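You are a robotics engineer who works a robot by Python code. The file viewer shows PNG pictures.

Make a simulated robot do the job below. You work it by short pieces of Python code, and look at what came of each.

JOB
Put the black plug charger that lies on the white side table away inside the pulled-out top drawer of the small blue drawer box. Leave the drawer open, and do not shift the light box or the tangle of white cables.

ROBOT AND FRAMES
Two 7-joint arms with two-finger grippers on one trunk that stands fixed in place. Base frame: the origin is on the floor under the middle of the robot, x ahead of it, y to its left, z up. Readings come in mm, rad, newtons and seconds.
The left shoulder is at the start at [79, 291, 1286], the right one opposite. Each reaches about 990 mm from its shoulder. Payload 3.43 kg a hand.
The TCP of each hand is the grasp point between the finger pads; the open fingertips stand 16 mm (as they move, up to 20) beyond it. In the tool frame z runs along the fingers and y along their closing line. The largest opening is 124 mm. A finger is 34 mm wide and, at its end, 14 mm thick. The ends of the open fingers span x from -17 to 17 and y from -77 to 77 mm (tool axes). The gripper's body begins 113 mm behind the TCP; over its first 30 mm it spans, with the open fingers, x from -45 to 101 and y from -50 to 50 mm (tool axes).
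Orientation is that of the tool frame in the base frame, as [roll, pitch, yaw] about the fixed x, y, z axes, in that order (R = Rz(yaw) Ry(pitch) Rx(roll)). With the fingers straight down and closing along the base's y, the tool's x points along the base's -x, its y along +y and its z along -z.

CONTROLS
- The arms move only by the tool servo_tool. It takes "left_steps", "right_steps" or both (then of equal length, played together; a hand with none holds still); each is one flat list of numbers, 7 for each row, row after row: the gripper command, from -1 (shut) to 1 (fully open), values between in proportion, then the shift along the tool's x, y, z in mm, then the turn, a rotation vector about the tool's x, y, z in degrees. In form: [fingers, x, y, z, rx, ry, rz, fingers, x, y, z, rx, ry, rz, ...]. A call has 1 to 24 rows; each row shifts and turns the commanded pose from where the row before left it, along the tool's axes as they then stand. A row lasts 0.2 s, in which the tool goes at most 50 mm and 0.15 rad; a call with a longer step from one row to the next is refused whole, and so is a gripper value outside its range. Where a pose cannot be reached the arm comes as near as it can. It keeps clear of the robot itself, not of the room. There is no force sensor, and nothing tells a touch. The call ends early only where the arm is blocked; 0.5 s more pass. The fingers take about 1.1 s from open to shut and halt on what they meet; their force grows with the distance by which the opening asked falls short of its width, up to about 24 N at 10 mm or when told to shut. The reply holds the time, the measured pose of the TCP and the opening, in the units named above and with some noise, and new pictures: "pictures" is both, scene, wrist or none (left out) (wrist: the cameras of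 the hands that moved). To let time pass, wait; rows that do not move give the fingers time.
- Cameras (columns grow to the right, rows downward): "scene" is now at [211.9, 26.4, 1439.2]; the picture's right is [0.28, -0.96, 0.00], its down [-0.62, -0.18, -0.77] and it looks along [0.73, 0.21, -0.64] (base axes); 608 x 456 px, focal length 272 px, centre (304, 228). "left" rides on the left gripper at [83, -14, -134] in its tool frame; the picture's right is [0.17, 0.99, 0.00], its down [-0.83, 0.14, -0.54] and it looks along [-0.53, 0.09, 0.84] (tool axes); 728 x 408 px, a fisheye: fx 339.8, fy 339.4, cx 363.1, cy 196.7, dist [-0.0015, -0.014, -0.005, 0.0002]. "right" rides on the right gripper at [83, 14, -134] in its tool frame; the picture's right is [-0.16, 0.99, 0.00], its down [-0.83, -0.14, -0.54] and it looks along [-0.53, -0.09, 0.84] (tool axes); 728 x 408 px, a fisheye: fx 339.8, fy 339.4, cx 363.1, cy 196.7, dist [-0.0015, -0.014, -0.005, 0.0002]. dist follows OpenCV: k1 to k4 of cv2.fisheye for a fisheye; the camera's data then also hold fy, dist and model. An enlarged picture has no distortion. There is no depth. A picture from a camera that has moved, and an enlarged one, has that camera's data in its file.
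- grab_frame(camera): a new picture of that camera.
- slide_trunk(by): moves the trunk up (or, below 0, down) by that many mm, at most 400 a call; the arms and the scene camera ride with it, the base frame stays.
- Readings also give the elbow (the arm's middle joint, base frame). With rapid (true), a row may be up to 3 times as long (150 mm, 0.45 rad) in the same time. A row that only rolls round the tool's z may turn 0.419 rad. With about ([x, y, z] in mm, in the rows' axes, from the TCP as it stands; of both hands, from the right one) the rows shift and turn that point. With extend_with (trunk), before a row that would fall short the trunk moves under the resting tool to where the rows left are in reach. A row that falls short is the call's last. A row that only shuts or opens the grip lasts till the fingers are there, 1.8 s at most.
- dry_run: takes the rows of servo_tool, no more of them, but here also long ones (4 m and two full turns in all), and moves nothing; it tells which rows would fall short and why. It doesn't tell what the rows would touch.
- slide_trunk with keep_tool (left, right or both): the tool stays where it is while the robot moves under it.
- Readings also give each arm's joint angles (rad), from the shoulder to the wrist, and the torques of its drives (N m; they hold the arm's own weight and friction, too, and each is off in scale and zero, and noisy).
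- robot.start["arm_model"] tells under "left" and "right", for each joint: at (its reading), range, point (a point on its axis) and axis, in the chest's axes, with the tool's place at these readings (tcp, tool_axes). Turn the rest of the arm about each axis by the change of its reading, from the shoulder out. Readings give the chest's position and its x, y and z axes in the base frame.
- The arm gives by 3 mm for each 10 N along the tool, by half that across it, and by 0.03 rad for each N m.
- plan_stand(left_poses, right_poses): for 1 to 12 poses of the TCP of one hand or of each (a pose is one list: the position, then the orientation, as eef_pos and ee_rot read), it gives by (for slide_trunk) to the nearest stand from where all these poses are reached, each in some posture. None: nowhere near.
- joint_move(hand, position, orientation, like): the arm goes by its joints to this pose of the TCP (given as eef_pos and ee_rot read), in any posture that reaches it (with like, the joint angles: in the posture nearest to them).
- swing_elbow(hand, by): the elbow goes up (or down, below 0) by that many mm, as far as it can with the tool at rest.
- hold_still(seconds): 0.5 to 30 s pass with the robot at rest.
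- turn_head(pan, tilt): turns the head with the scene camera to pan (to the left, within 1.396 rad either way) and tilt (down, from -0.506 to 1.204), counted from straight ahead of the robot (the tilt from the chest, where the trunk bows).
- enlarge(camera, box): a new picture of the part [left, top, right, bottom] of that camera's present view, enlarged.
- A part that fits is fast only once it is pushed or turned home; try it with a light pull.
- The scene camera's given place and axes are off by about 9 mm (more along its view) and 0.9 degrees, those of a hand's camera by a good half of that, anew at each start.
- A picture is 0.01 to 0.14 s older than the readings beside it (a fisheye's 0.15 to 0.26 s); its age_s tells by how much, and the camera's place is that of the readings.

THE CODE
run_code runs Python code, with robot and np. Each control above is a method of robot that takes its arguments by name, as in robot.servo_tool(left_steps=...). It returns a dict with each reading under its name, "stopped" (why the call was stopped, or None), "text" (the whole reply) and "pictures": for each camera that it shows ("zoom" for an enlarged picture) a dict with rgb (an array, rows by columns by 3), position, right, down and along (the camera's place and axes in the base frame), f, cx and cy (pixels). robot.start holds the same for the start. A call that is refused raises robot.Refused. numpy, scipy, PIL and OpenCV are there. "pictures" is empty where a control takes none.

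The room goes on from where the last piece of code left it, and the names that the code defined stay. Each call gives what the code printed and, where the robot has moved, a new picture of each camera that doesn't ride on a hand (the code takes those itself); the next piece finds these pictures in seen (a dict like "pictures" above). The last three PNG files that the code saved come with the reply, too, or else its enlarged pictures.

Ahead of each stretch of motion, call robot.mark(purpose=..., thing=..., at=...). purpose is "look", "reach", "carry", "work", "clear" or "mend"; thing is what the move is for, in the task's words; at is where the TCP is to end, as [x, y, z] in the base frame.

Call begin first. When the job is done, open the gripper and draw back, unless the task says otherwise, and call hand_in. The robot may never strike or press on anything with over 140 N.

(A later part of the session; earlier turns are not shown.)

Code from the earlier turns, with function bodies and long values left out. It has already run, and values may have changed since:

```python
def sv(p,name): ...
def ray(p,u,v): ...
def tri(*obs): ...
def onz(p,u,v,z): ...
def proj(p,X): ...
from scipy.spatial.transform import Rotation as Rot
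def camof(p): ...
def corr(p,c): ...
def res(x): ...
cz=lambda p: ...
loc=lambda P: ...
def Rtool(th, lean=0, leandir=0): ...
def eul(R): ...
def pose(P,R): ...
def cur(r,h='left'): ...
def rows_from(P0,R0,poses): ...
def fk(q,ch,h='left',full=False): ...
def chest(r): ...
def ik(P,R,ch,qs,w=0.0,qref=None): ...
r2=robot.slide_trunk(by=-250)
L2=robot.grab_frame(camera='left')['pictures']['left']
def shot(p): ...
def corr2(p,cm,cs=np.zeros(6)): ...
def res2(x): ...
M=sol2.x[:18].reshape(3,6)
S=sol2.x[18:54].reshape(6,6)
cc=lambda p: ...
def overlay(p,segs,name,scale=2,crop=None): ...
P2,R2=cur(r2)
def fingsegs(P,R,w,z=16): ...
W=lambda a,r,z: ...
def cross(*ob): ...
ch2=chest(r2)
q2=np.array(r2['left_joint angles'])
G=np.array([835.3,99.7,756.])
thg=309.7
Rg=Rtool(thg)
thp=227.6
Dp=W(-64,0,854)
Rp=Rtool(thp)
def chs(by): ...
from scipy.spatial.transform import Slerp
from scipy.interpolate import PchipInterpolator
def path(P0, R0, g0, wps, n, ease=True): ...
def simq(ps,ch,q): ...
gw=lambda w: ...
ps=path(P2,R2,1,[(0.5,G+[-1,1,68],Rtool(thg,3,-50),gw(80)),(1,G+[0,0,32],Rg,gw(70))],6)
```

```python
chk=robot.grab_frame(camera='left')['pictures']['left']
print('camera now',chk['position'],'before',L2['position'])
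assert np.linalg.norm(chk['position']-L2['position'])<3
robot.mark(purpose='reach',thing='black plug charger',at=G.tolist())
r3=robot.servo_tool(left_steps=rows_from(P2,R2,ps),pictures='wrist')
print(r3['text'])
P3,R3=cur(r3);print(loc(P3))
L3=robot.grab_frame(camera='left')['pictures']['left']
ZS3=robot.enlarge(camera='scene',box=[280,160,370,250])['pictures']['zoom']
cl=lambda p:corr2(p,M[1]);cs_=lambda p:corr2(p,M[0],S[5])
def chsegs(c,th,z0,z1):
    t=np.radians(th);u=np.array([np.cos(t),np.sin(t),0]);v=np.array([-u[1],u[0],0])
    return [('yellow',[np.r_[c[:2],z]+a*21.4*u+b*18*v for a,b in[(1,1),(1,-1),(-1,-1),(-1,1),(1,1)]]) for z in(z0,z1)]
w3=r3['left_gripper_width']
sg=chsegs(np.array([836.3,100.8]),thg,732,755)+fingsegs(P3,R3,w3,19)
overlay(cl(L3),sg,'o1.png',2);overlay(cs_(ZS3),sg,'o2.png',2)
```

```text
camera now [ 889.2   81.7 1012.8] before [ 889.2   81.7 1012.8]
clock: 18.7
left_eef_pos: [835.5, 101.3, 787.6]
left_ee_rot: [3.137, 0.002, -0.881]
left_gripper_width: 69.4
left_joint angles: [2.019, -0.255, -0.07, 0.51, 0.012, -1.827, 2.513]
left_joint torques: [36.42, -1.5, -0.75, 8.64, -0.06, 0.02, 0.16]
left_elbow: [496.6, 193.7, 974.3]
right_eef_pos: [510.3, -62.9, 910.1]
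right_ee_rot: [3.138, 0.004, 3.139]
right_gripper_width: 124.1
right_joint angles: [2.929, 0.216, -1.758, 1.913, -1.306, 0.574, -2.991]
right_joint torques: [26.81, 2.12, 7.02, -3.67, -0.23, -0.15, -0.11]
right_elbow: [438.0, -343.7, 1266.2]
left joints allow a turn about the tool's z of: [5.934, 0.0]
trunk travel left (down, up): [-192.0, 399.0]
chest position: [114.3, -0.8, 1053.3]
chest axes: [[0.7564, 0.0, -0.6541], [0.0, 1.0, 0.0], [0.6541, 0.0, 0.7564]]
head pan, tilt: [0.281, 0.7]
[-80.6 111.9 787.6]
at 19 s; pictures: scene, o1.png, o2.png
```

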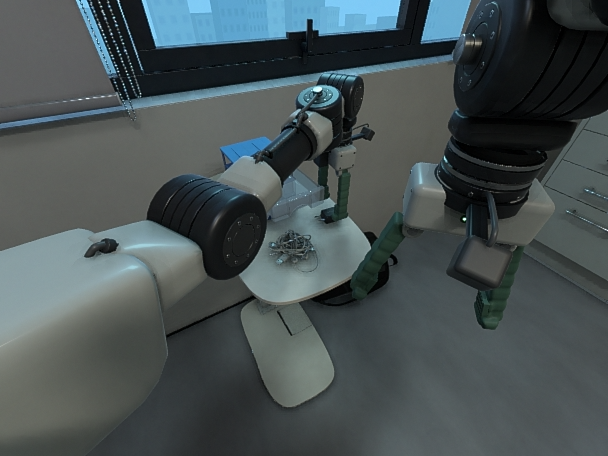

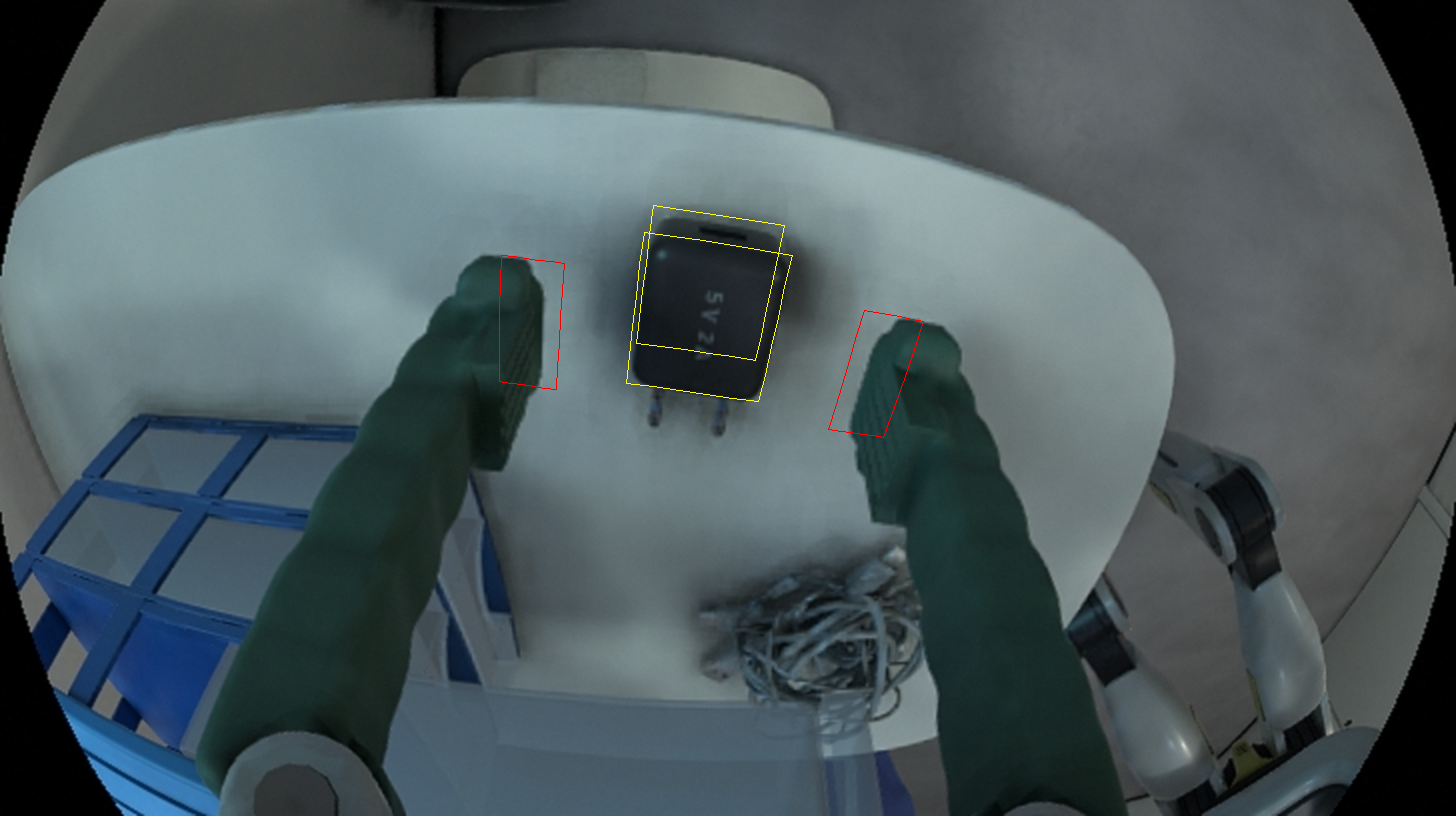

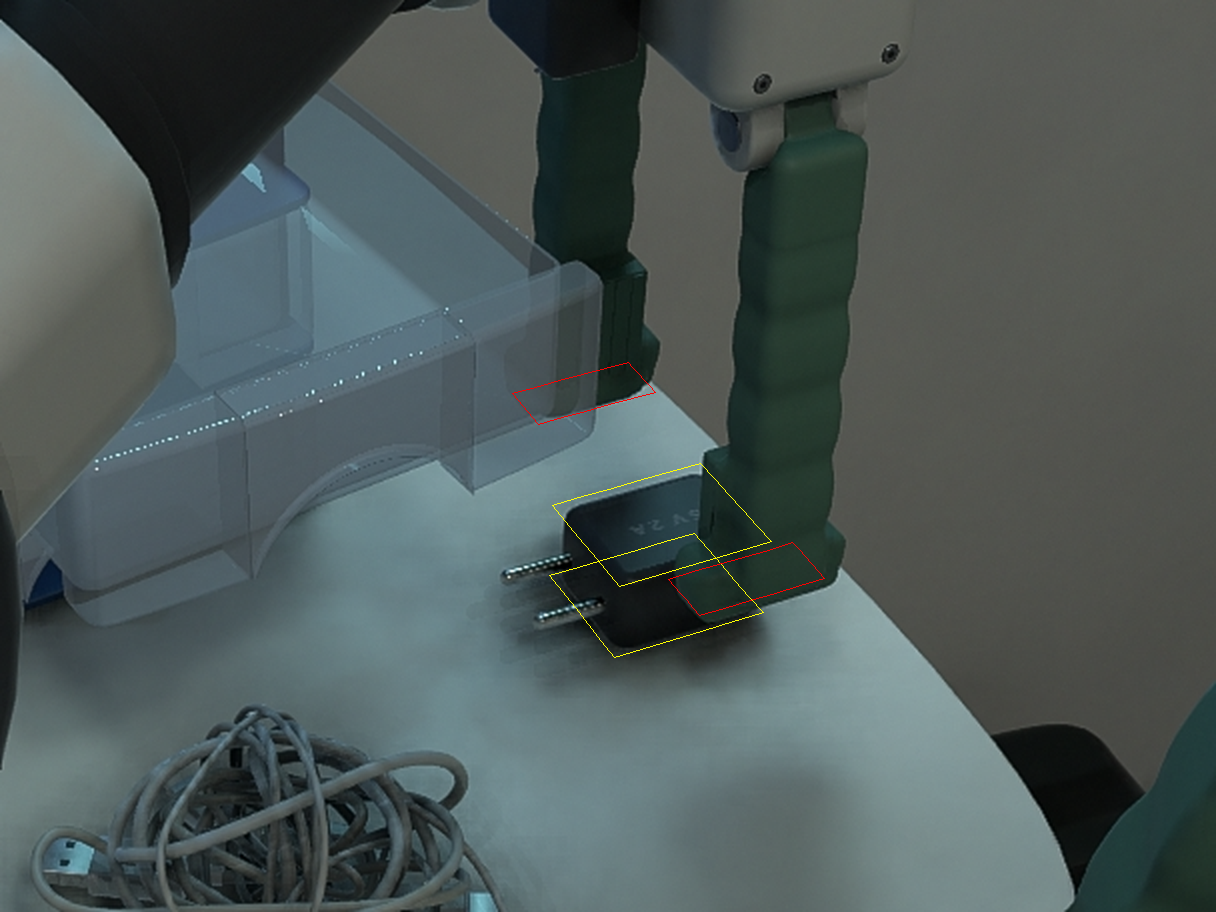

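```python
o,d=ray(cs_(ZS3),550/2,78/2)
for yt in(-25,-12,0,12,25):
    s=(yt-(o-P3)@R3[:,1])/(d@R3[:,1]);X=o+s*d;print(yt,(R3.T@(X-P3)).round(),loc(X))
G=np.array([836.,99.6,755.]);print(loc(G))
pd=path(P3,R3,gw(70),[(1,G,Rg,gw(62))],4)
print(robot.dry_run(left_steps=rows_from(P3,R3,pd))['text'])
```

```text
-25 [-23. -25. -85.] [-52.3  93.  872.7]
-12 [-30. -12. -93.] [-64.1  84.4 880.7]
0 [ -36.    0. -101.] [-75.1  76.5 888.2]
12 [ -42.   12. -108.] [-86.1  68.5 895.6]
25 [ -49.   25. -116.] [-97.9  59.9 903.6]
[-81.5 113.4 755. ]
every row is in reach
at 19 s; pictures: scene
```

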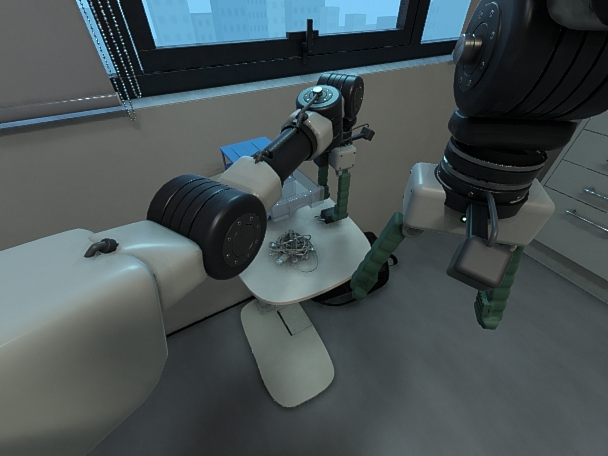

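```python
robot.mark(purpose='reach',thing='black plug charger',at=G.tolist())
r4=robot.servo_tool(left_steps=rows_from(P3,R3,pd+[(gw(62),G,Rg),(-1,G,Rg),(-1,G,Rg)]),pictures='none')
print(r4['text'])
P4,R4=cur(r4);print(loc(P4))
L4=robot.grab_frame(camera='left')['pictures']['left']
ZS4=robot.enlarge(camera='scene',box=[280,160,370,250])['pictures']['zoom']
sg=chsegs(np.array([836.3,100.8]),thg,732,755)
overlay(cl(L4),sg,'o1.png',2);overlay(cs_(ZS4),sg,'o2.png',2)
```

```text
clock: 21.0
left_eef_pos: [835.6, 97.3, 753.3]
left_ee_rot: [-3.137, 0.001, -0.882]
left_gripper_width: 36.0
left_joint angles: [1.979, -0.257, -0.087, 0.496, 0.024, -1.768, 2.506]
left_joint torques: [36.69, -1.22, -0.5, 8.33, -0.11, 0.08, 0.1]
left_elbow: [495.4, 190.0, 960.2]
right_eef_pos: [510.3, -62.9, 910.0]
right_ee_rot: [3.138, 0.004, 3.139]
right_gripper_width: 124.1
right_joint angles: [2.927, 0.216, -1.758, 1.913, -1.306, 0.572, -2.991]
right_joint torques: [27.12, 1.49, 7.65, -3.55, -0.22, -0.14, -0.11]
right_elbow: [438.0, -343.7, 1266.2]
left joints allow a turn about the tool's z of: [5.934, 0.0]
trunk travel left (down, up): [-192.0, 399.0]
chest position: [114.3, -0.8, 1053.3]
chest axes: [[0.7564, 0.0, -0.6541], [0.0, 1.0, 0.0], [0.6541, 0.0, 0.7564]]
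head pan, tilt: [0.281, 0.7]
[-83.5 114.6 753.3]
at 21 s; pictures: scene, o1.png, o2.png
```

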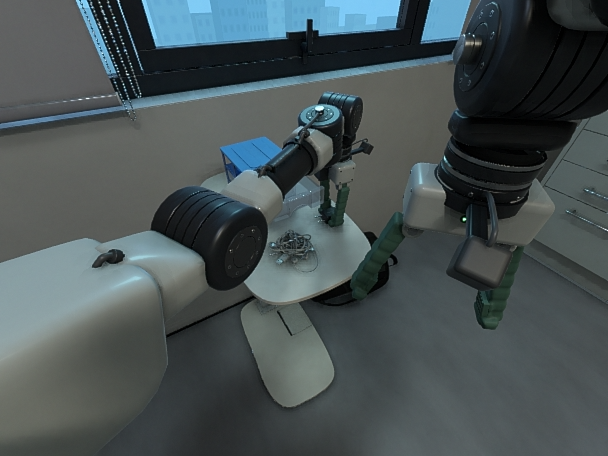

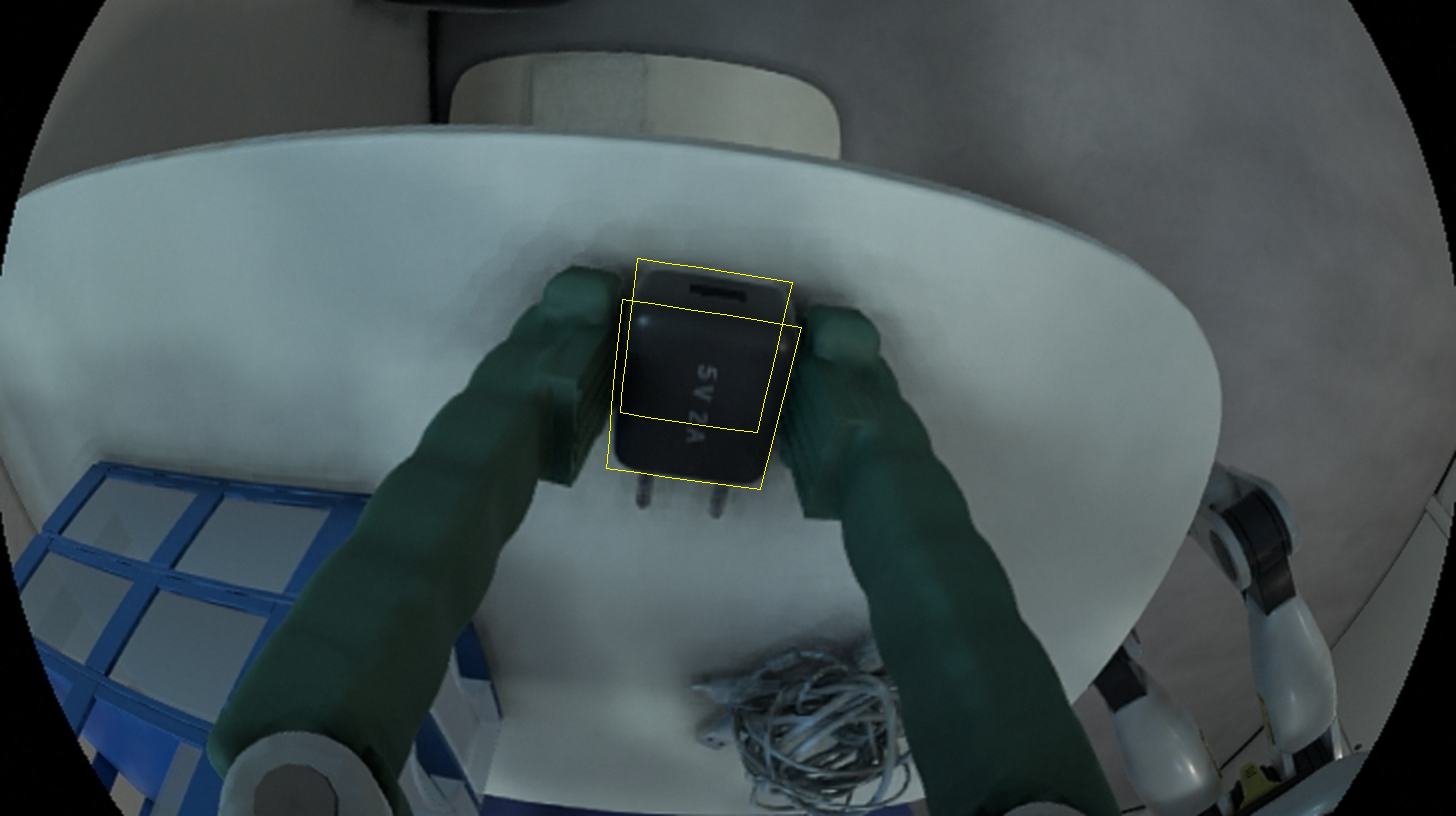

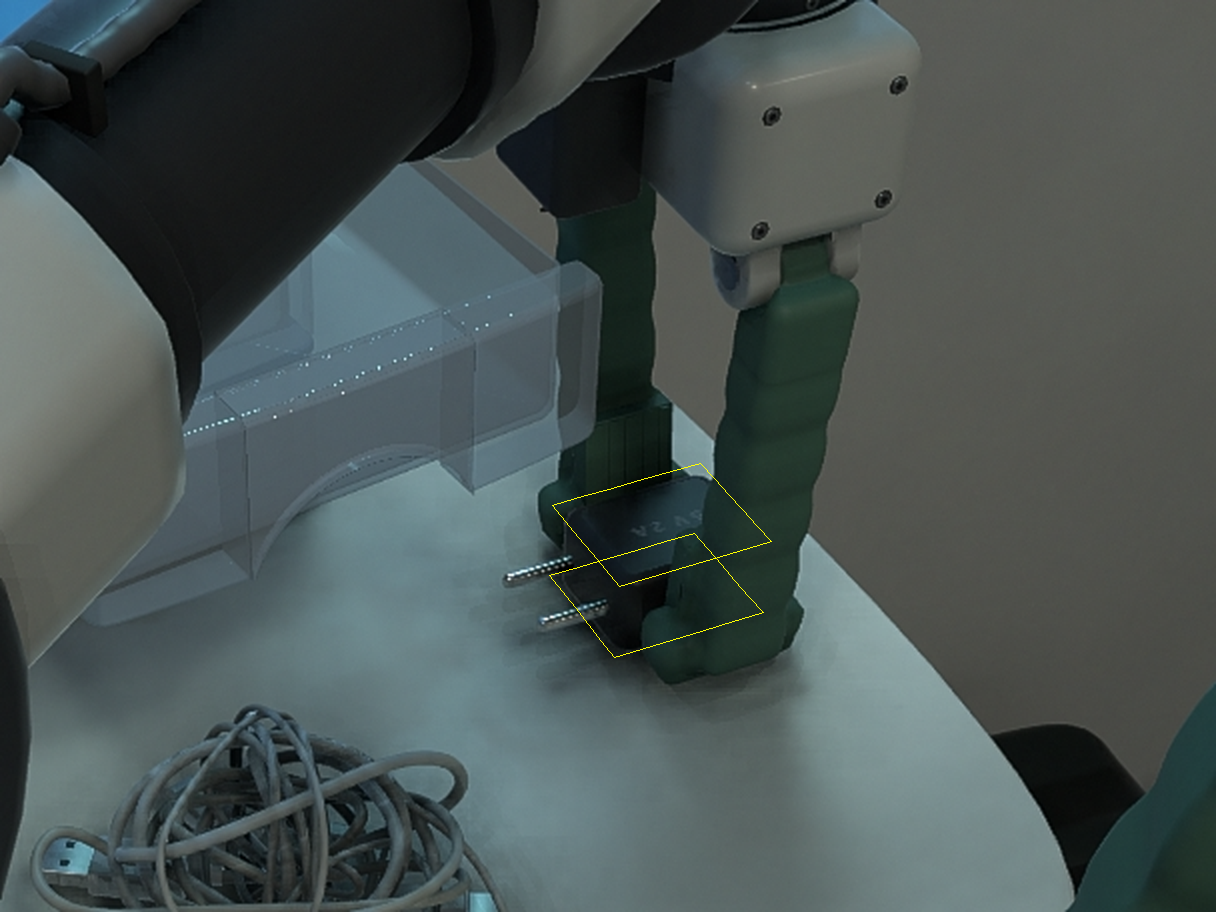

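```python
Pc=G+(np.array([835.3,99.7,788.])-P3);Rc=Rg
print(Pc)
Pl=W(-82,120,912);Rl=Rtool(thg,12,-35)
pl=path(Pc,Rc,-1,[(0.25,W(-82.5,118,793),Rtool(thg,3,-45),-1),(1,Pl,Rl,-1)],9)
ch4=chest(r4);q4=np.array(r4['left_joint angles'])
ql=simq(pl,ch4,q4)
print(robot.dry_run(left_steps=rows_from(Pc,Rc,pl))['text'])
q=ql
for by in(-250,-200,-150,-100,-60,-40,-25):
    q,e=ik(Pl,Rl,chs(by),q,w=0.3);print(by,round(e,1),q.round(2))
```

```text
[835.8  98.  755.4]
[-82.7 115.6 766.2] 0.0 [ 1.98 -0.26 -0.08  0.54  0.03 -1.8   2.5 ] [493. 191. 959.]
[-82.6 117.3 781.4] 0.0 [ 1.97 -0.26 -0.07  0.58  0.03 -1.82  2.5 ] [493. 191. 958.]
[-82.4 118.2 800.1] 0.0 [ 1.97 -0.26 -0.06  0.64  0.03 -1.86  2.5 ] [493. 191. 956.]
[-82.3 118.8 821. ] 0.0 [ 1.97 -0.26 -0.05  0.7   0.03 -1.89  2.49] [493. 191. 956.]
[-82.2 119.3 842.7] 0.0 [ 1.98 -0.26 -0.04  0.76  0.03 -1.92  2.49] [493. 191. 958.]
[-82.1 119.7 864. ] 0.0 [ 1.99 -0.26 -0.03  0.8   0.03 -1.94  2.49] [494. 191. 962.]
[-82.  119.9 883.6] 0.0 [ 2.   -0.26 -0.03  0.83  0.04 -1.96  2.49] [495. 190. 966.]
[-82.  120.  900.1] 0.0 [ 2.01 -0.26 -0.02  0.85  0.04 -1.98  2.48] [496. 190. 971.]
[-82. 120. 912.] 0.0 [ 2.02 -0.26 -0.01  0.87  0.04 -1.99  2.48] [496. 190. 975.]
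every row is in reach
-250 0.0 [ 2.03 -0.26 -0.01  0.84  0.04 -1.97  2.48]
-200 0.0 [ 1.93 -0.26 -0.01  0.82  0.03 -1.89  2.48]
-150 0.0 [ 1.84 -0.25 -0.02  0.76  0.03 -1.79  2.47]
-100 0.0 [ 1.78 -0.24 -0.01  0.66  0.02 -1.67  2.47]
-60 0.0 [ 1.75 -0.24 -0.    0.53  0.02 -1.55  2.46]
-40 0.0 [ 1.76 -0.24  0.    0.42  0.01 -1.47  2.46]
-25 0.0 [ 1.81 -0.23  0.02  0.26  0.01 -1.37  2.47]
at 21 s; pictures: scene
```

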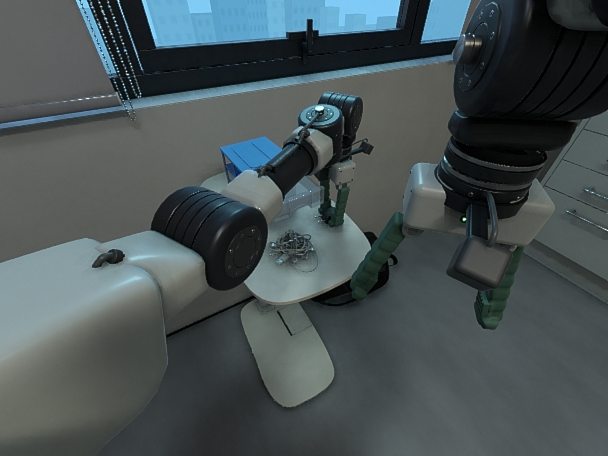

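```python
robot.mark(purpose='carry',thing='black plug charger',at=Pl.round().tolist())
r5=robot.servo_tool(left_steps=rows_from(Pc,Rc,pl),pictures='none')
print(r5['text'])
P5,R5=cur(r5);print(loc(P5))
L5=robot.grab_frame(camera='left')['pictures']['left'];sv(L5,'L5.png')
ZS5=robot.enlarge(camera='scene',box=[250,130,370,250])['pictures']['zoom'];sv(ZS5,'ZS5.png')
```

```text
clock: 23.2
left_eef_pos: [839.8, 94.9, 911.1]
left_ee_rot: [-3.084, -0.204, -0.883]
left_gripper_width: 36.0
left_joint angles: [2.018, -0.262, -0.035, 0.871, 0.093, -1.984, 2.442]
left_joint torques: [35.48, -0.85, -0.94, 7.8, -0.16, 0.28, 0.13]
left_elbow: [498.1, 188.4, 975.9]
right_eef_pos: [510.2, -62.9, 909.9]
right_ee_rot: [3.138, 0.004, 3.139]
right_gripper_width: 124.1
right_joint angles: [2.927, 0.216, -1.758, 1.913, -1.306, 0.572, -2.991]
right_joint torques: [27.84, 1.07, 7.64, -4.02, -0.24, -0.16, -0.14]
right_elbow: [438.0, -343.7, 1266.2]
left joints allow a turn about the tool's z of: [6.283, -0.349]
trunk travel left (down, up): [-192.0, 399.0]
chest position: [114.2, -0.8, 1053.3]
chest axes: [[0.7564, 0.0, -0.6541], [0.0, 1.0, 0.0], [0.6541, 0.0, 0.7564]]
head pan, tilt: [0.281, 0.7]
[-82.4 119.4 911.1]
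at 23 s; pictures: scene, L5.png, ZS5.png
```

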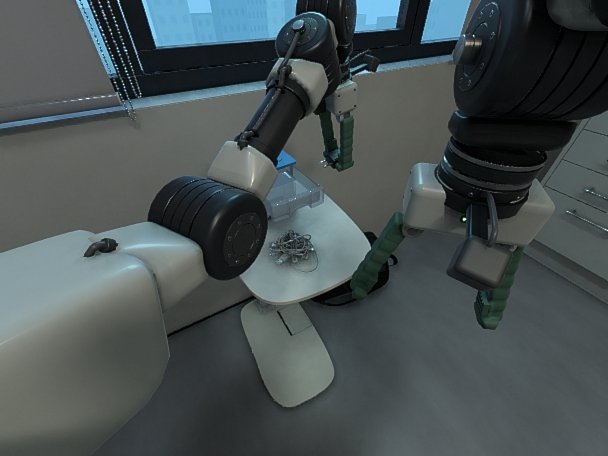

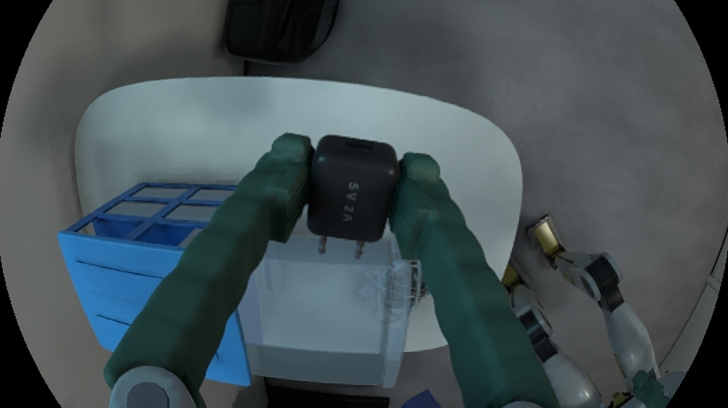

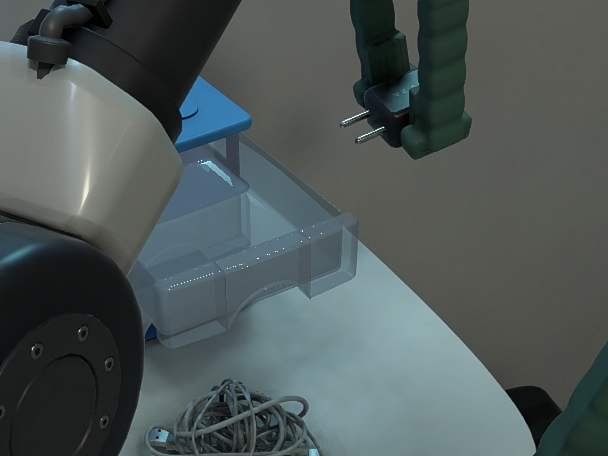

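```python
robot.mark(purpose='carry',thing='black plug charger',at=W(-67,0,912).round().tolist())
r6=robot.slide_trunk(by=210,keep_tool='left')
print(r6['text'])
P6,R6=cur(r6);print(loc(P6))
ch6=chest(r6);q6=np.array(r6['left_joint angles'])
Po=W(-67,0,905)
pt=path(P6,R6,-1,[(0.55,W(-74,42,919),Rtool(258,4,-35),-1),(1,Po,Rp,-1)],14)
simq(pt+[(-1,W(-67,0,853),Rp)],ch6,q6)
print(robot.dry_run(left_steps=rows_from(P6,R6,pt+[(-1,W(-67,0,853),Rp)]))['text'])
```

```text
clock: 27.0
left_eef_pos: [839.5, 94.8, 910.8]
left_ee_rot: [-3.086, -0.202, -0.882]
left_gripper_width: 36.0
left_joint angles: [1.768, -0.241, 0.007, 0.41, 0.058, -1.456, 2.423]
left_joint torques: [37.84, -1.85, -1.26, 8.81, -0.19, 0.27, 0.12]
left_elbow: [447.7, 202.2, 1154.1]
right_eef_pos: [508.1, -62.2, 1119.7]
right_ee_rot: [-3.137, 0.0, 3.138]
right_gripper_width: 124.1
right_joint angles: [2.958, 0.105, -2.126, 1.806, -0.935, 0.724, -3.012]
right_joint torques: [27.44, 2.97, 5.45, -4.91, -0.29, -0.04, -0.21]
right_elbow: [350.7, -304.7, 1525.6]
trunk travel left (down, up): [-404.0, 187.0]
chest position: [68.3, 0.1, 1257.9]
chest axes: [[0.8601, 0.0, -0.5101], [0.0, 1.0, 0.0001], [0.5101, -0.0001, 0.8601]]
head pan, tilt: [0.281, 0.7]
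[-82.7 119.2 910.8]
[-82.  112.1 912.4] 0.0 [ 1.74 -0.23  0.    0.47  0.02 -1.5   2.38] [ 447.  203. 1145.]
[-81.1 103.1 914.2] 0.0 [ 1.71 -0.22 -0.    0.54 -0.03 -1.56  2.33] [ 445.  207. 1133.]
[-80.1  92.8 915.8] 0.0 [ 1.69 -0.21  0.    0.6  -0.09 -1.61  2.26] [ 442.  212. 1124.]
[-78.9  81.5 917.2] 0.0 [ 1.67 -0.2   0.01  0.65 -0.16 -1.66  2.19] [ 441.  217. 1116.]
[-77.6  70.  918.2] 0.0 [ 1.65 -0.19  0.02  0.69 -0.23 -1.7   2.11] [ 439.  221. 1109.]
[-76.2  58.6 918.7] 0.0 [ 1.63 -0.18  0.03  0.72 -0.31 -1.74  2.03] [ 438.  225. 1104.]
[-74.8  47.7 919. ] 0.0 [ 1.62 -0.17  0.05  0.74 -0.39 -1.78  1.94] [ 437.  228. 1100.]
[-73.4  37.7 918.9] 0.0 [ 1.61 -0.16  0.07  0.76 -0.46 -1.81  1.87] [ 435.  231. 1096.]
[-72.   28.6 917.6] 0.0 [ 1.6  -0.16  0.1   0.78 -0.51 -1.84  1.8 ] [ 434.  233. 1093.]
[-70.7  20.4 915.5] 0.0 [ 1.6  -0.16  0.12  0.79 -0.57 -1.87  1.74] [ 433.  234. 1090.]
[-69.6  13.4 912.7] 0.0 [ 1.59 -0.16  0.14  0.8  -0.61 -1.88  1.68] [ 432.  236. 1087.]
[-68.5   7.7 909.9] 0.0 [ 1.59 -0.15  0.15  0.8  -0.65 -1.9   1.63] [ 432.  238. 1086.]
[-67.7   3.2 907.2] 0.0 [ 1.58 -0.15  0.16  0.8  -0.69 -1.91  1.59] [ 431.  239. 1085.]
[-67.   0. 905.] 0.0 [ 1.58 -0.15  0.17  0.8  -0.71 -1.91  1.55] [ 431.  240. 1084.]
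[-67.   0. 853.] 0.0 [ 1.55 -0.11  0.08  0.72 -0.68 -1.77  1.55] [ 427.  251. 1071.]
every row is in reach
at 27 s; pictures: scene
```

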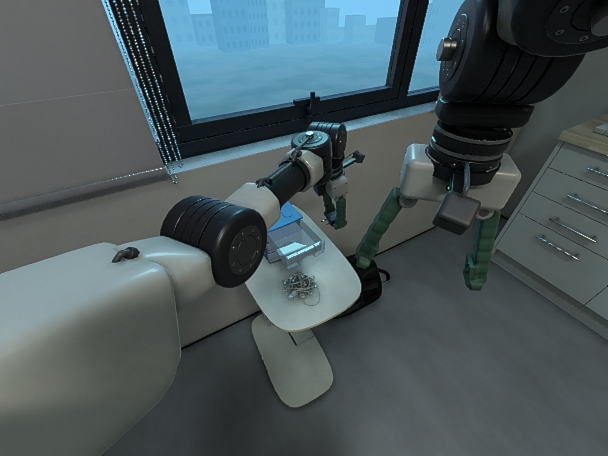

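```python
pt=path(P6,R6,-1,[(0.6,W(-74,42,919),Rtool(258,4,-35),-1),(1,Po,Rp,-1)],14)
rows=rows_from(P6,R6,pt);print(np.linalg.norm(np.array(rows).reshape(-1,7)[:,4:],axis=1).max())
robot.mark(purpose='carry',thing='black plug charger',at=W(-67,0,853).round().tolist())
r7=robot.servo_tool(left_steps=rows,pictures='none')
print(r7['text'])
P7,R7=cur(r7);print(loc(P7),np.degrees(Rot.from_matrix(R7@Rp.T).as_rotvec()))
L7=robot.grab_frame(camera='left')['pictures']['left']
ZS7=robot.enlarge(camera='scene',box=[255,190,345,280])['pictures']['zoom']
def rect(a0,a1,r0,r1,z): return [W(a0,r0,z),W(a0,r1,z),W(a1,r1,z),W(a1,r0,z),W(a0,r0,z)]
dsg=[('red',rect(-108,0,-59,59,865)),('yellow',rect(-108,0,-59,59,828)),('lime',rect(0,170,-65.5,65.5,873))]
overlay(cl(L7),dsg,'o1.png',2);overlay(corr2(ZS7,M[0],S[0]),dsg,'o2.png',2)
```

```text
7.759875402825155
clock: 30.2
left_eef_pos: [761.8, 187.0, 904.5]
left_ee_rot: [-3.139, 0.005, -2.308]
left_gripper_width: 36.0
left_joint angles: [1.571, -0.148, 0.161, 0.81, -0.7, -1.911, 1.548]
left_joint torques: [35.98, -1.07, -1.67, 7.93, 0.0, 0.16, 0.13]
left_elbow: [431.7, 239.2, 1082.1]
right_eef_pos: [508.0, -61.9, 1120.2]
right_ee_rot: [-3.137, 0.002, 3.138]
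right_gripper_width: 124.1
right_joint angles: [2.957, 0.105, -2.126, 1.808, -0.935, 0.723, -3.012]
right_joint torques: [27.3, 2.88, 5.76, -5.02, -0.25, -0.07, -0.13]
right_elbow: [351.8, -305.7, 1527.0]
left joints allow a turn about the tool's z of: [5.061, -3.142]
trunk travel left (down, up): [-404.0, 187.0]
chest position: [68.3, 0.3, 1257.0]
chest axes: [[0.8605, 0.0, -0.5095], [0.0, 1.0, 0.0], [0.5095, 0.0, 0.8605]]
head pan, tilt: [0.281, 0.7]
[-67.   -0.3 904.5] [ 0.112 -0.303  0.161]
at 30 s; pictures: scene, o1.png, o2.png
```

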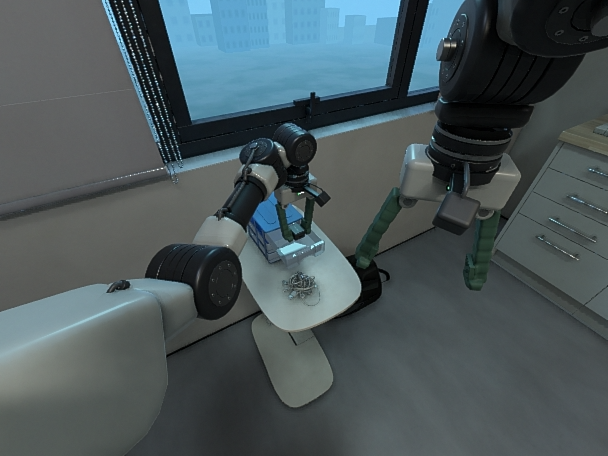

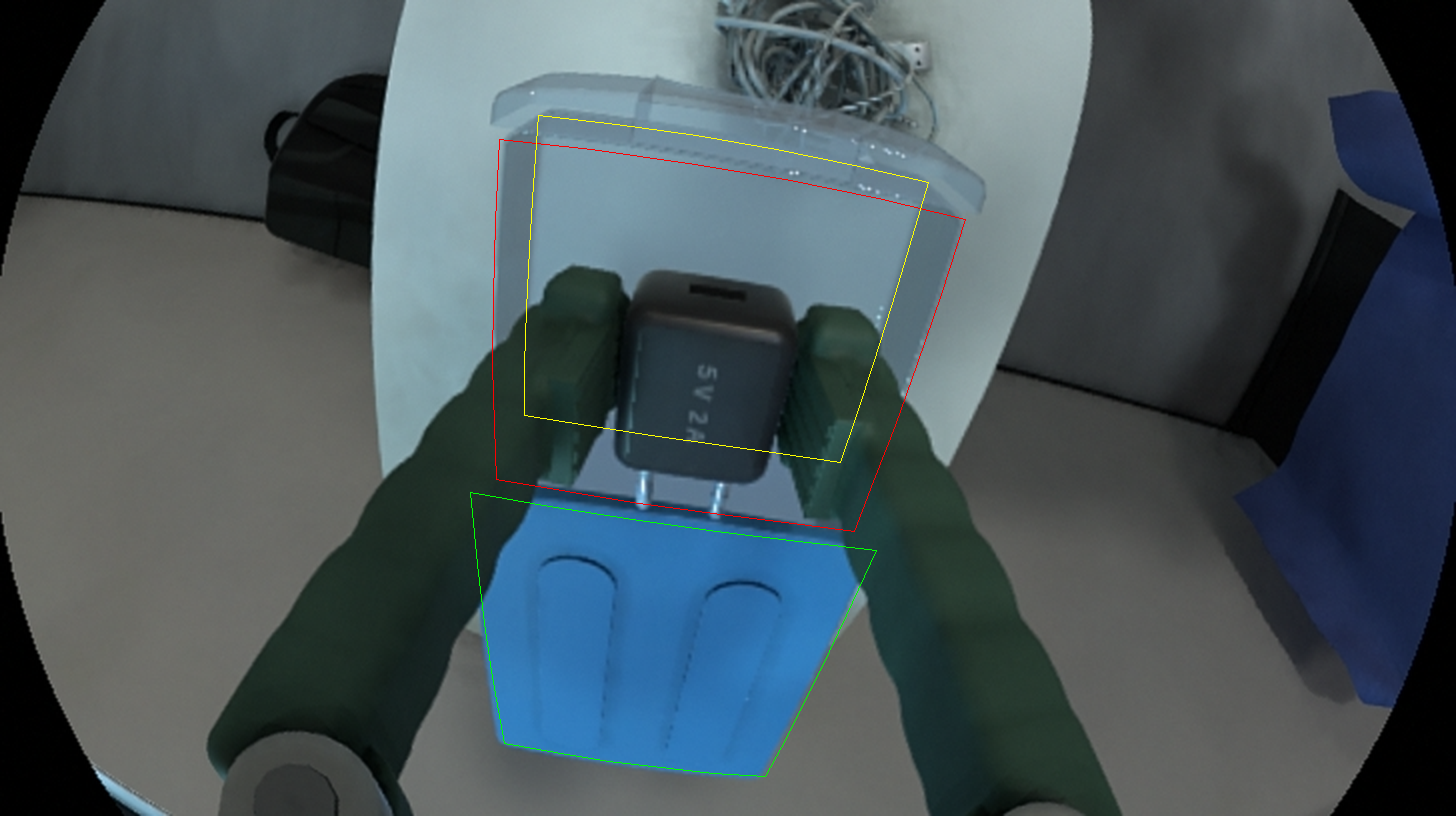

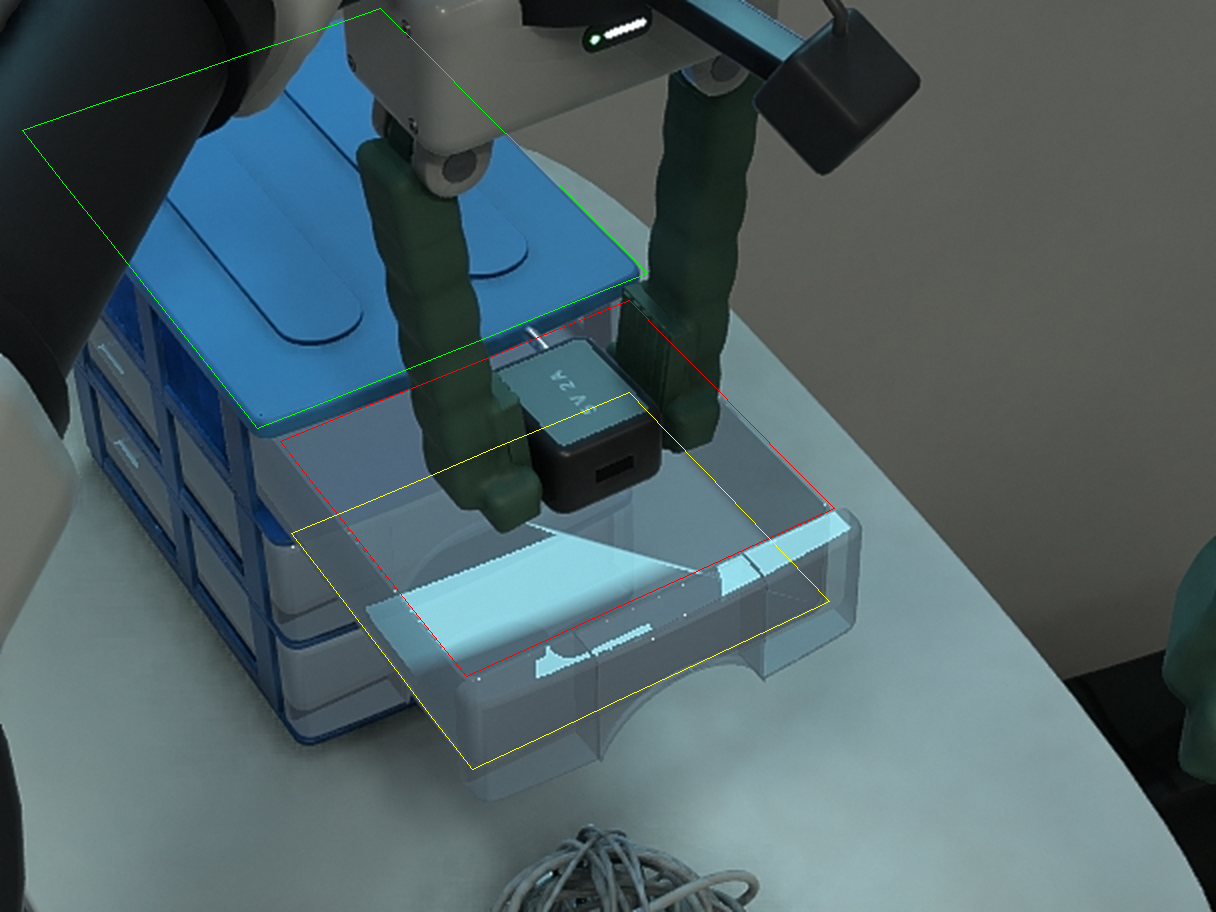

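```python
Dp=W(-67,0,853.)
pdn=path(P7,R7,-1,[(1,Dp,Rp,-1)],7)
robot.mark(purpose='carry',thing='black plug charger',at=Dp.round().tolist())
r8=robot.servo_tool(left_steps=rows_from(P7,R7,pdn),pictures='none')
print(r8['text'])
P8,R8=cur(r8);print(loc(P8),np.degrees(Rot.from_matrix(R8@Rp.T).as_rotvec()))
L8=robot.grab_frame(camera='left')['pictures']['left']
ZS8=robot.enlarge(camera='scene',box=[255,190,345,280])['pictures']['zoom']
overlay(cl(L8),dsg,'o1.png',2);overlay(corr2(ZS8,M[0],S[0]),dsg,'o2.png',2)
```

```text
clock: 31.9
left_eef_pos: [760.4, 187.8, 853.6]
left_ee_rot: [3.14, 0.003, -2.316]
left_gripper_width: 36.0
left_joint angles: [1.539, -0.11, 0.073, 0.73, -0.665, -1.773, 1.534]
left_joint torques: [35.12, -1.04, -0.27, 8.56, -0.2, 0.12, 0.15]
left_elbow: [425.5, 250.4, 1067.9]
right_eef_pos: [508.2, -61.5, 1120.8]
right_ee_rot: [-3.137, 0.002, 3.138]
right_gripper_width: 124.1
right_joint angles: [2.957, 0.105, -2.126, 1.808, -0.935, 0.723, -3.012]
right_joint torques: [27.11, 2.95, 5.28, -5.24, -0.23, -0.1, -0.16]
right_elbow: [351.8, -305.7, 1527.0]
left joints allow a turn about the tool's z of: [4.887, -2.967]
trunk travel left (down, up): [-404.0, 187.0]
chest position: [68.4, 0.3, 1257.0]
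chest axes: [[0.8605, 0.0, -0.5095], [0.0, 1.0, 0.0], [0.5095, 0.0, 0.8605]]
head pan, tilt: [0.281, 0.7]
[-67.3  -1.9 853.6] [ 0.188 -0.049 -0.297]
at 32 s; pictures: scene, o1.png, o2.png
```

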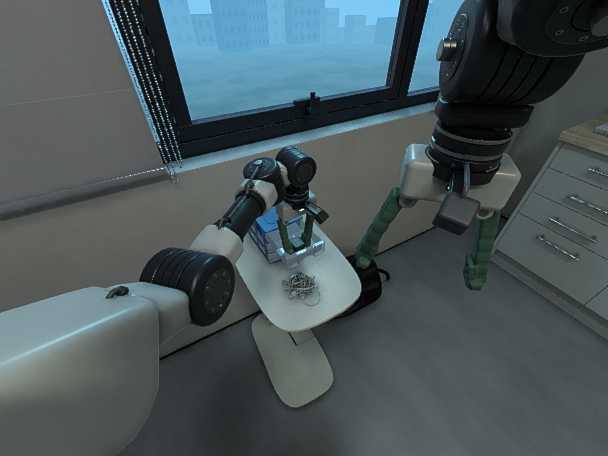

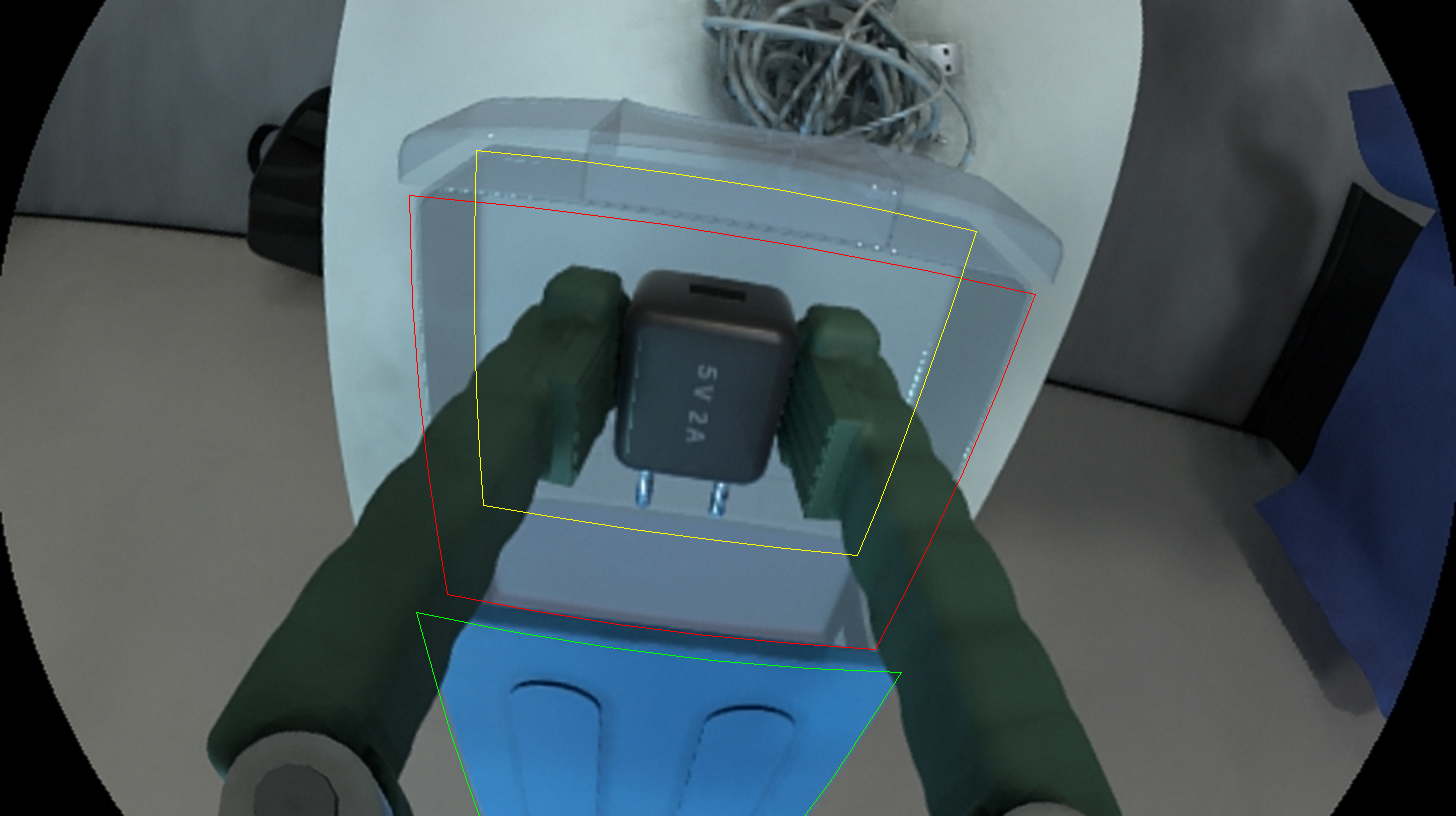

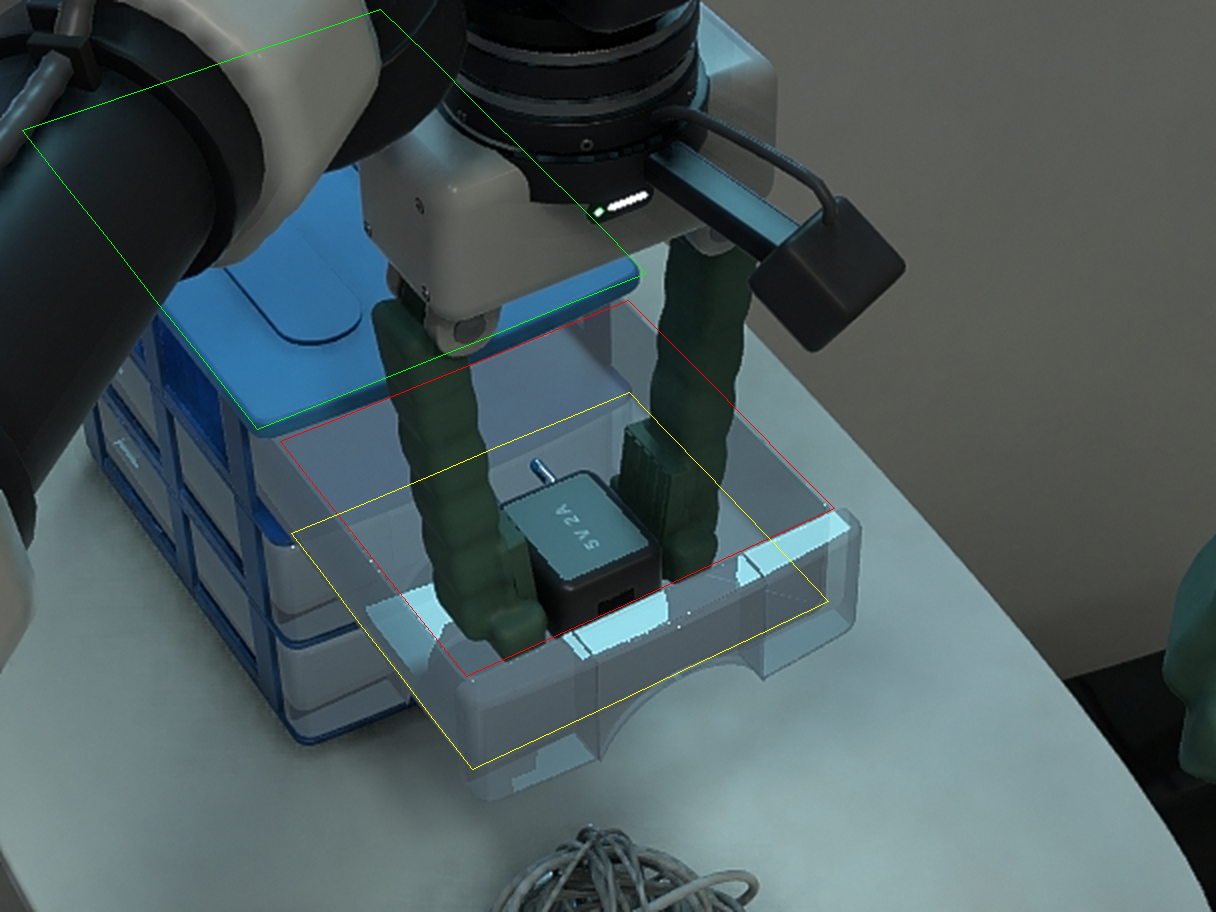

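```python
Pc=Dp+(Po-P7);Rc=Rp
Pr=Pc+[0,0,-1.5]
rel=[(-1,Pr,Rp),(gw(30),Pr,Rp),(gw(49),Pr,Rp),(gw(49),Pr,Rp)]
Pe=np.array([745,160,1010.]);Re=Rtool(235,22,-12)
pu=path(Pr,Rp,gw(49),[(0.36,Pr+[0,0,52],Rp,gw(49)),(0.5,Pr+[0,-2,78],Rtool(228,2,-12),gw(49)),(1,Pe,Re,1)],12)
ch8=chest(r8);q8=np.array(r8['left_joint angles'])
simq(pu,ch8,q8)
print([round((g+1)*62) for g,_,_ in pu])
rows=rows_from(Pc,Rc,pu);print(np.linalg.norm(np.array(rows).reshape(-1,7)[:,4:],axis=1).max())
print(robot.dry_run(left_steps=rows)['text'])
```

```text
[-67.    0.3 858.2] 0.0 [ 1.54 -0.12  0.09  0.74 -0.66 -1.79  1.54] [ 426.  250. 1070.]
[-67.    0.3 867.2] 0.0 [ 1.55 -0.12  0.1   0.75 -0.67 -1.82  1.54] [ 427.  248. 1072.]
[-67.    0.3 879.1] 0.0 [ 1.56 -0.13  0.12  0.77 -0.67 -1.85  1.53] [ 428.  245. 1075.]
[-67.    0.3 893.6] 0.0 [ 1.57 -0.14  0.14  0.79 -0.68 -1.89  1.53] [ 429.  242. 1078.]
[-67.2   0.5 910.4] 0.0 [ 1.57 -0.15  0.17  0.83 -0.68 -1.93  1.53] [ 430.  237. 1080.]
[-68.5   1.7 930. ] 0.0 [ 1.57 -0.17  0.19  0.9  -0.69 -1.97  1.53] [ 428.  230. 1080.]
[-71.1   2.9 947.8] 0.0 [ 1.53 -0.2   0.22  1.04 -0.7  -2.    1.54] [ 420.  220. 1067.]
[-75.5   3.7 964.6] 0.0 [ 1.47 -0.21  0.16  1.19 -0.56 -2.    1.44] [ 408.  215. 1049.]
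[-81.2   4.3 979.6] 0.0 [ 1.44 -0.22  0.13  1.3  -0.51 -2.    1.42] [ 400.  210. 1038.]
[-87.4   4.8 992.5] 0.0 [ 1.41 -0.24  0.13  1.38 -0.51 -2.    1.43] [ 393.  204. 1031.]
[ -93.4    5.2 1002.7] 0.0 [ 1.39 -0.25  0.12  1.45 -0.51 -1.99  1.45] [ 388.  200. 1024.]
[ -98.2    5.4 1010. ] 0.0 [ 1.37 -0.26  0.11  1.5  -0.51 -1.99  1.47] [ 383.  197. 1020.]
[49, 49, 49, 49, 49, 49, 65, 80, 94, 106, 116, 124]
4.387540639626732
every row is in reach
at 32 s; pictures: scene
```

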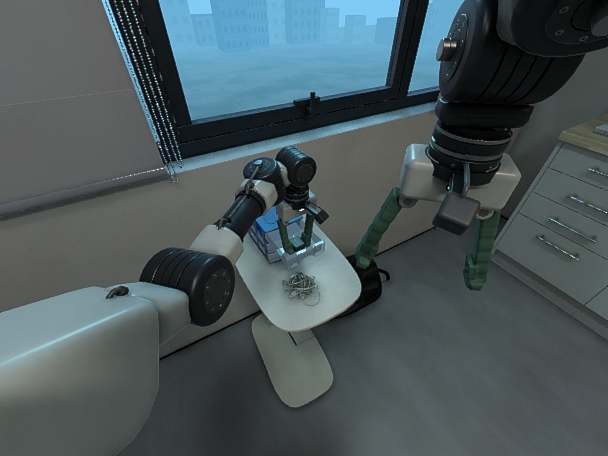

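```python
robot.mark(purpose='clear',thing='black plug charger',at=Pe.tolist())
r9=robot.servo_tool(left_steps=rows_from(Pc,Rc,rel),pictures='none')
print(r9['left_eef_pos'],r9['left_gripper_width'],r9['stopped'])
L9=robot.grab_frame(camera='left')['pictures']['left'];overlay(cl(L9),dsg,'o0.png',1)
assert r9['stopped'] is None and r9['left_gripper_width']>45
r10=robot.servo_tool(left_steps=rows_from(Pr,Rp,pu),pictures='none')
print(r10['text'])
L10=robot.grab_frame(camera='left')['pictures']['left']
ZS10=robot.enlarge(camera='scene',box=[245,200,355,310])['pictures']['zoom']
overlay(cl(L10),dsg,'o1.png',2);overlay(corr2(ZS10,M[0],S[0]),dsg,'o2.png',2)
```

```text
[762.8, 186.8, 851.6] 49.6 None
clock: 37.0
left_eef_pos: [743.9, 161.2, 1009.8]
left_ee_rot: [-2.785, 0.14, -2.156]
left_gripper_width: 124.1
left_joint angles: [1.354, -0.134, -0.152, 1.52, 0.073, -1.967, 1.105]
left_joint torques: [30.34, -2.81, -0.43, 6.98, -0.06, 0.55, 0.08]
left_elbow: [382.7, 235.0, 1010.1]
right_eef_pos: [508.2, -61.6, 1120.8]
right_ee_rot: [-3.139, 0.0, 3.138]
right_gripper_width: 124.1
right_joint angles: [2.957, 0.105, -2.124, 1.808, -0.935, 0.723, -3.012]
right_joint torques: [27.47, 2.67, 5.32, -5.06, -0.25, -0.16, -0.13]
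right_elbow: [351.8, -305.7, 1527.0]
left joints allow a turn about the tool's z of: [0.873, -2.269]
trunk travel left (down, up): [-404.0, 187.0]
chest position: [68.4, 0.2, 1257.0]
chest axes: [[0.8605, 0.0001, -0.5095], [0.0, 1.0, 0.0001], [0.5095, 0.0, 0.8605]]
head pan, tilt: [0.281, 0.7]
at 37 s; pictures: scene, o0.png, o1.png, o2.png
```

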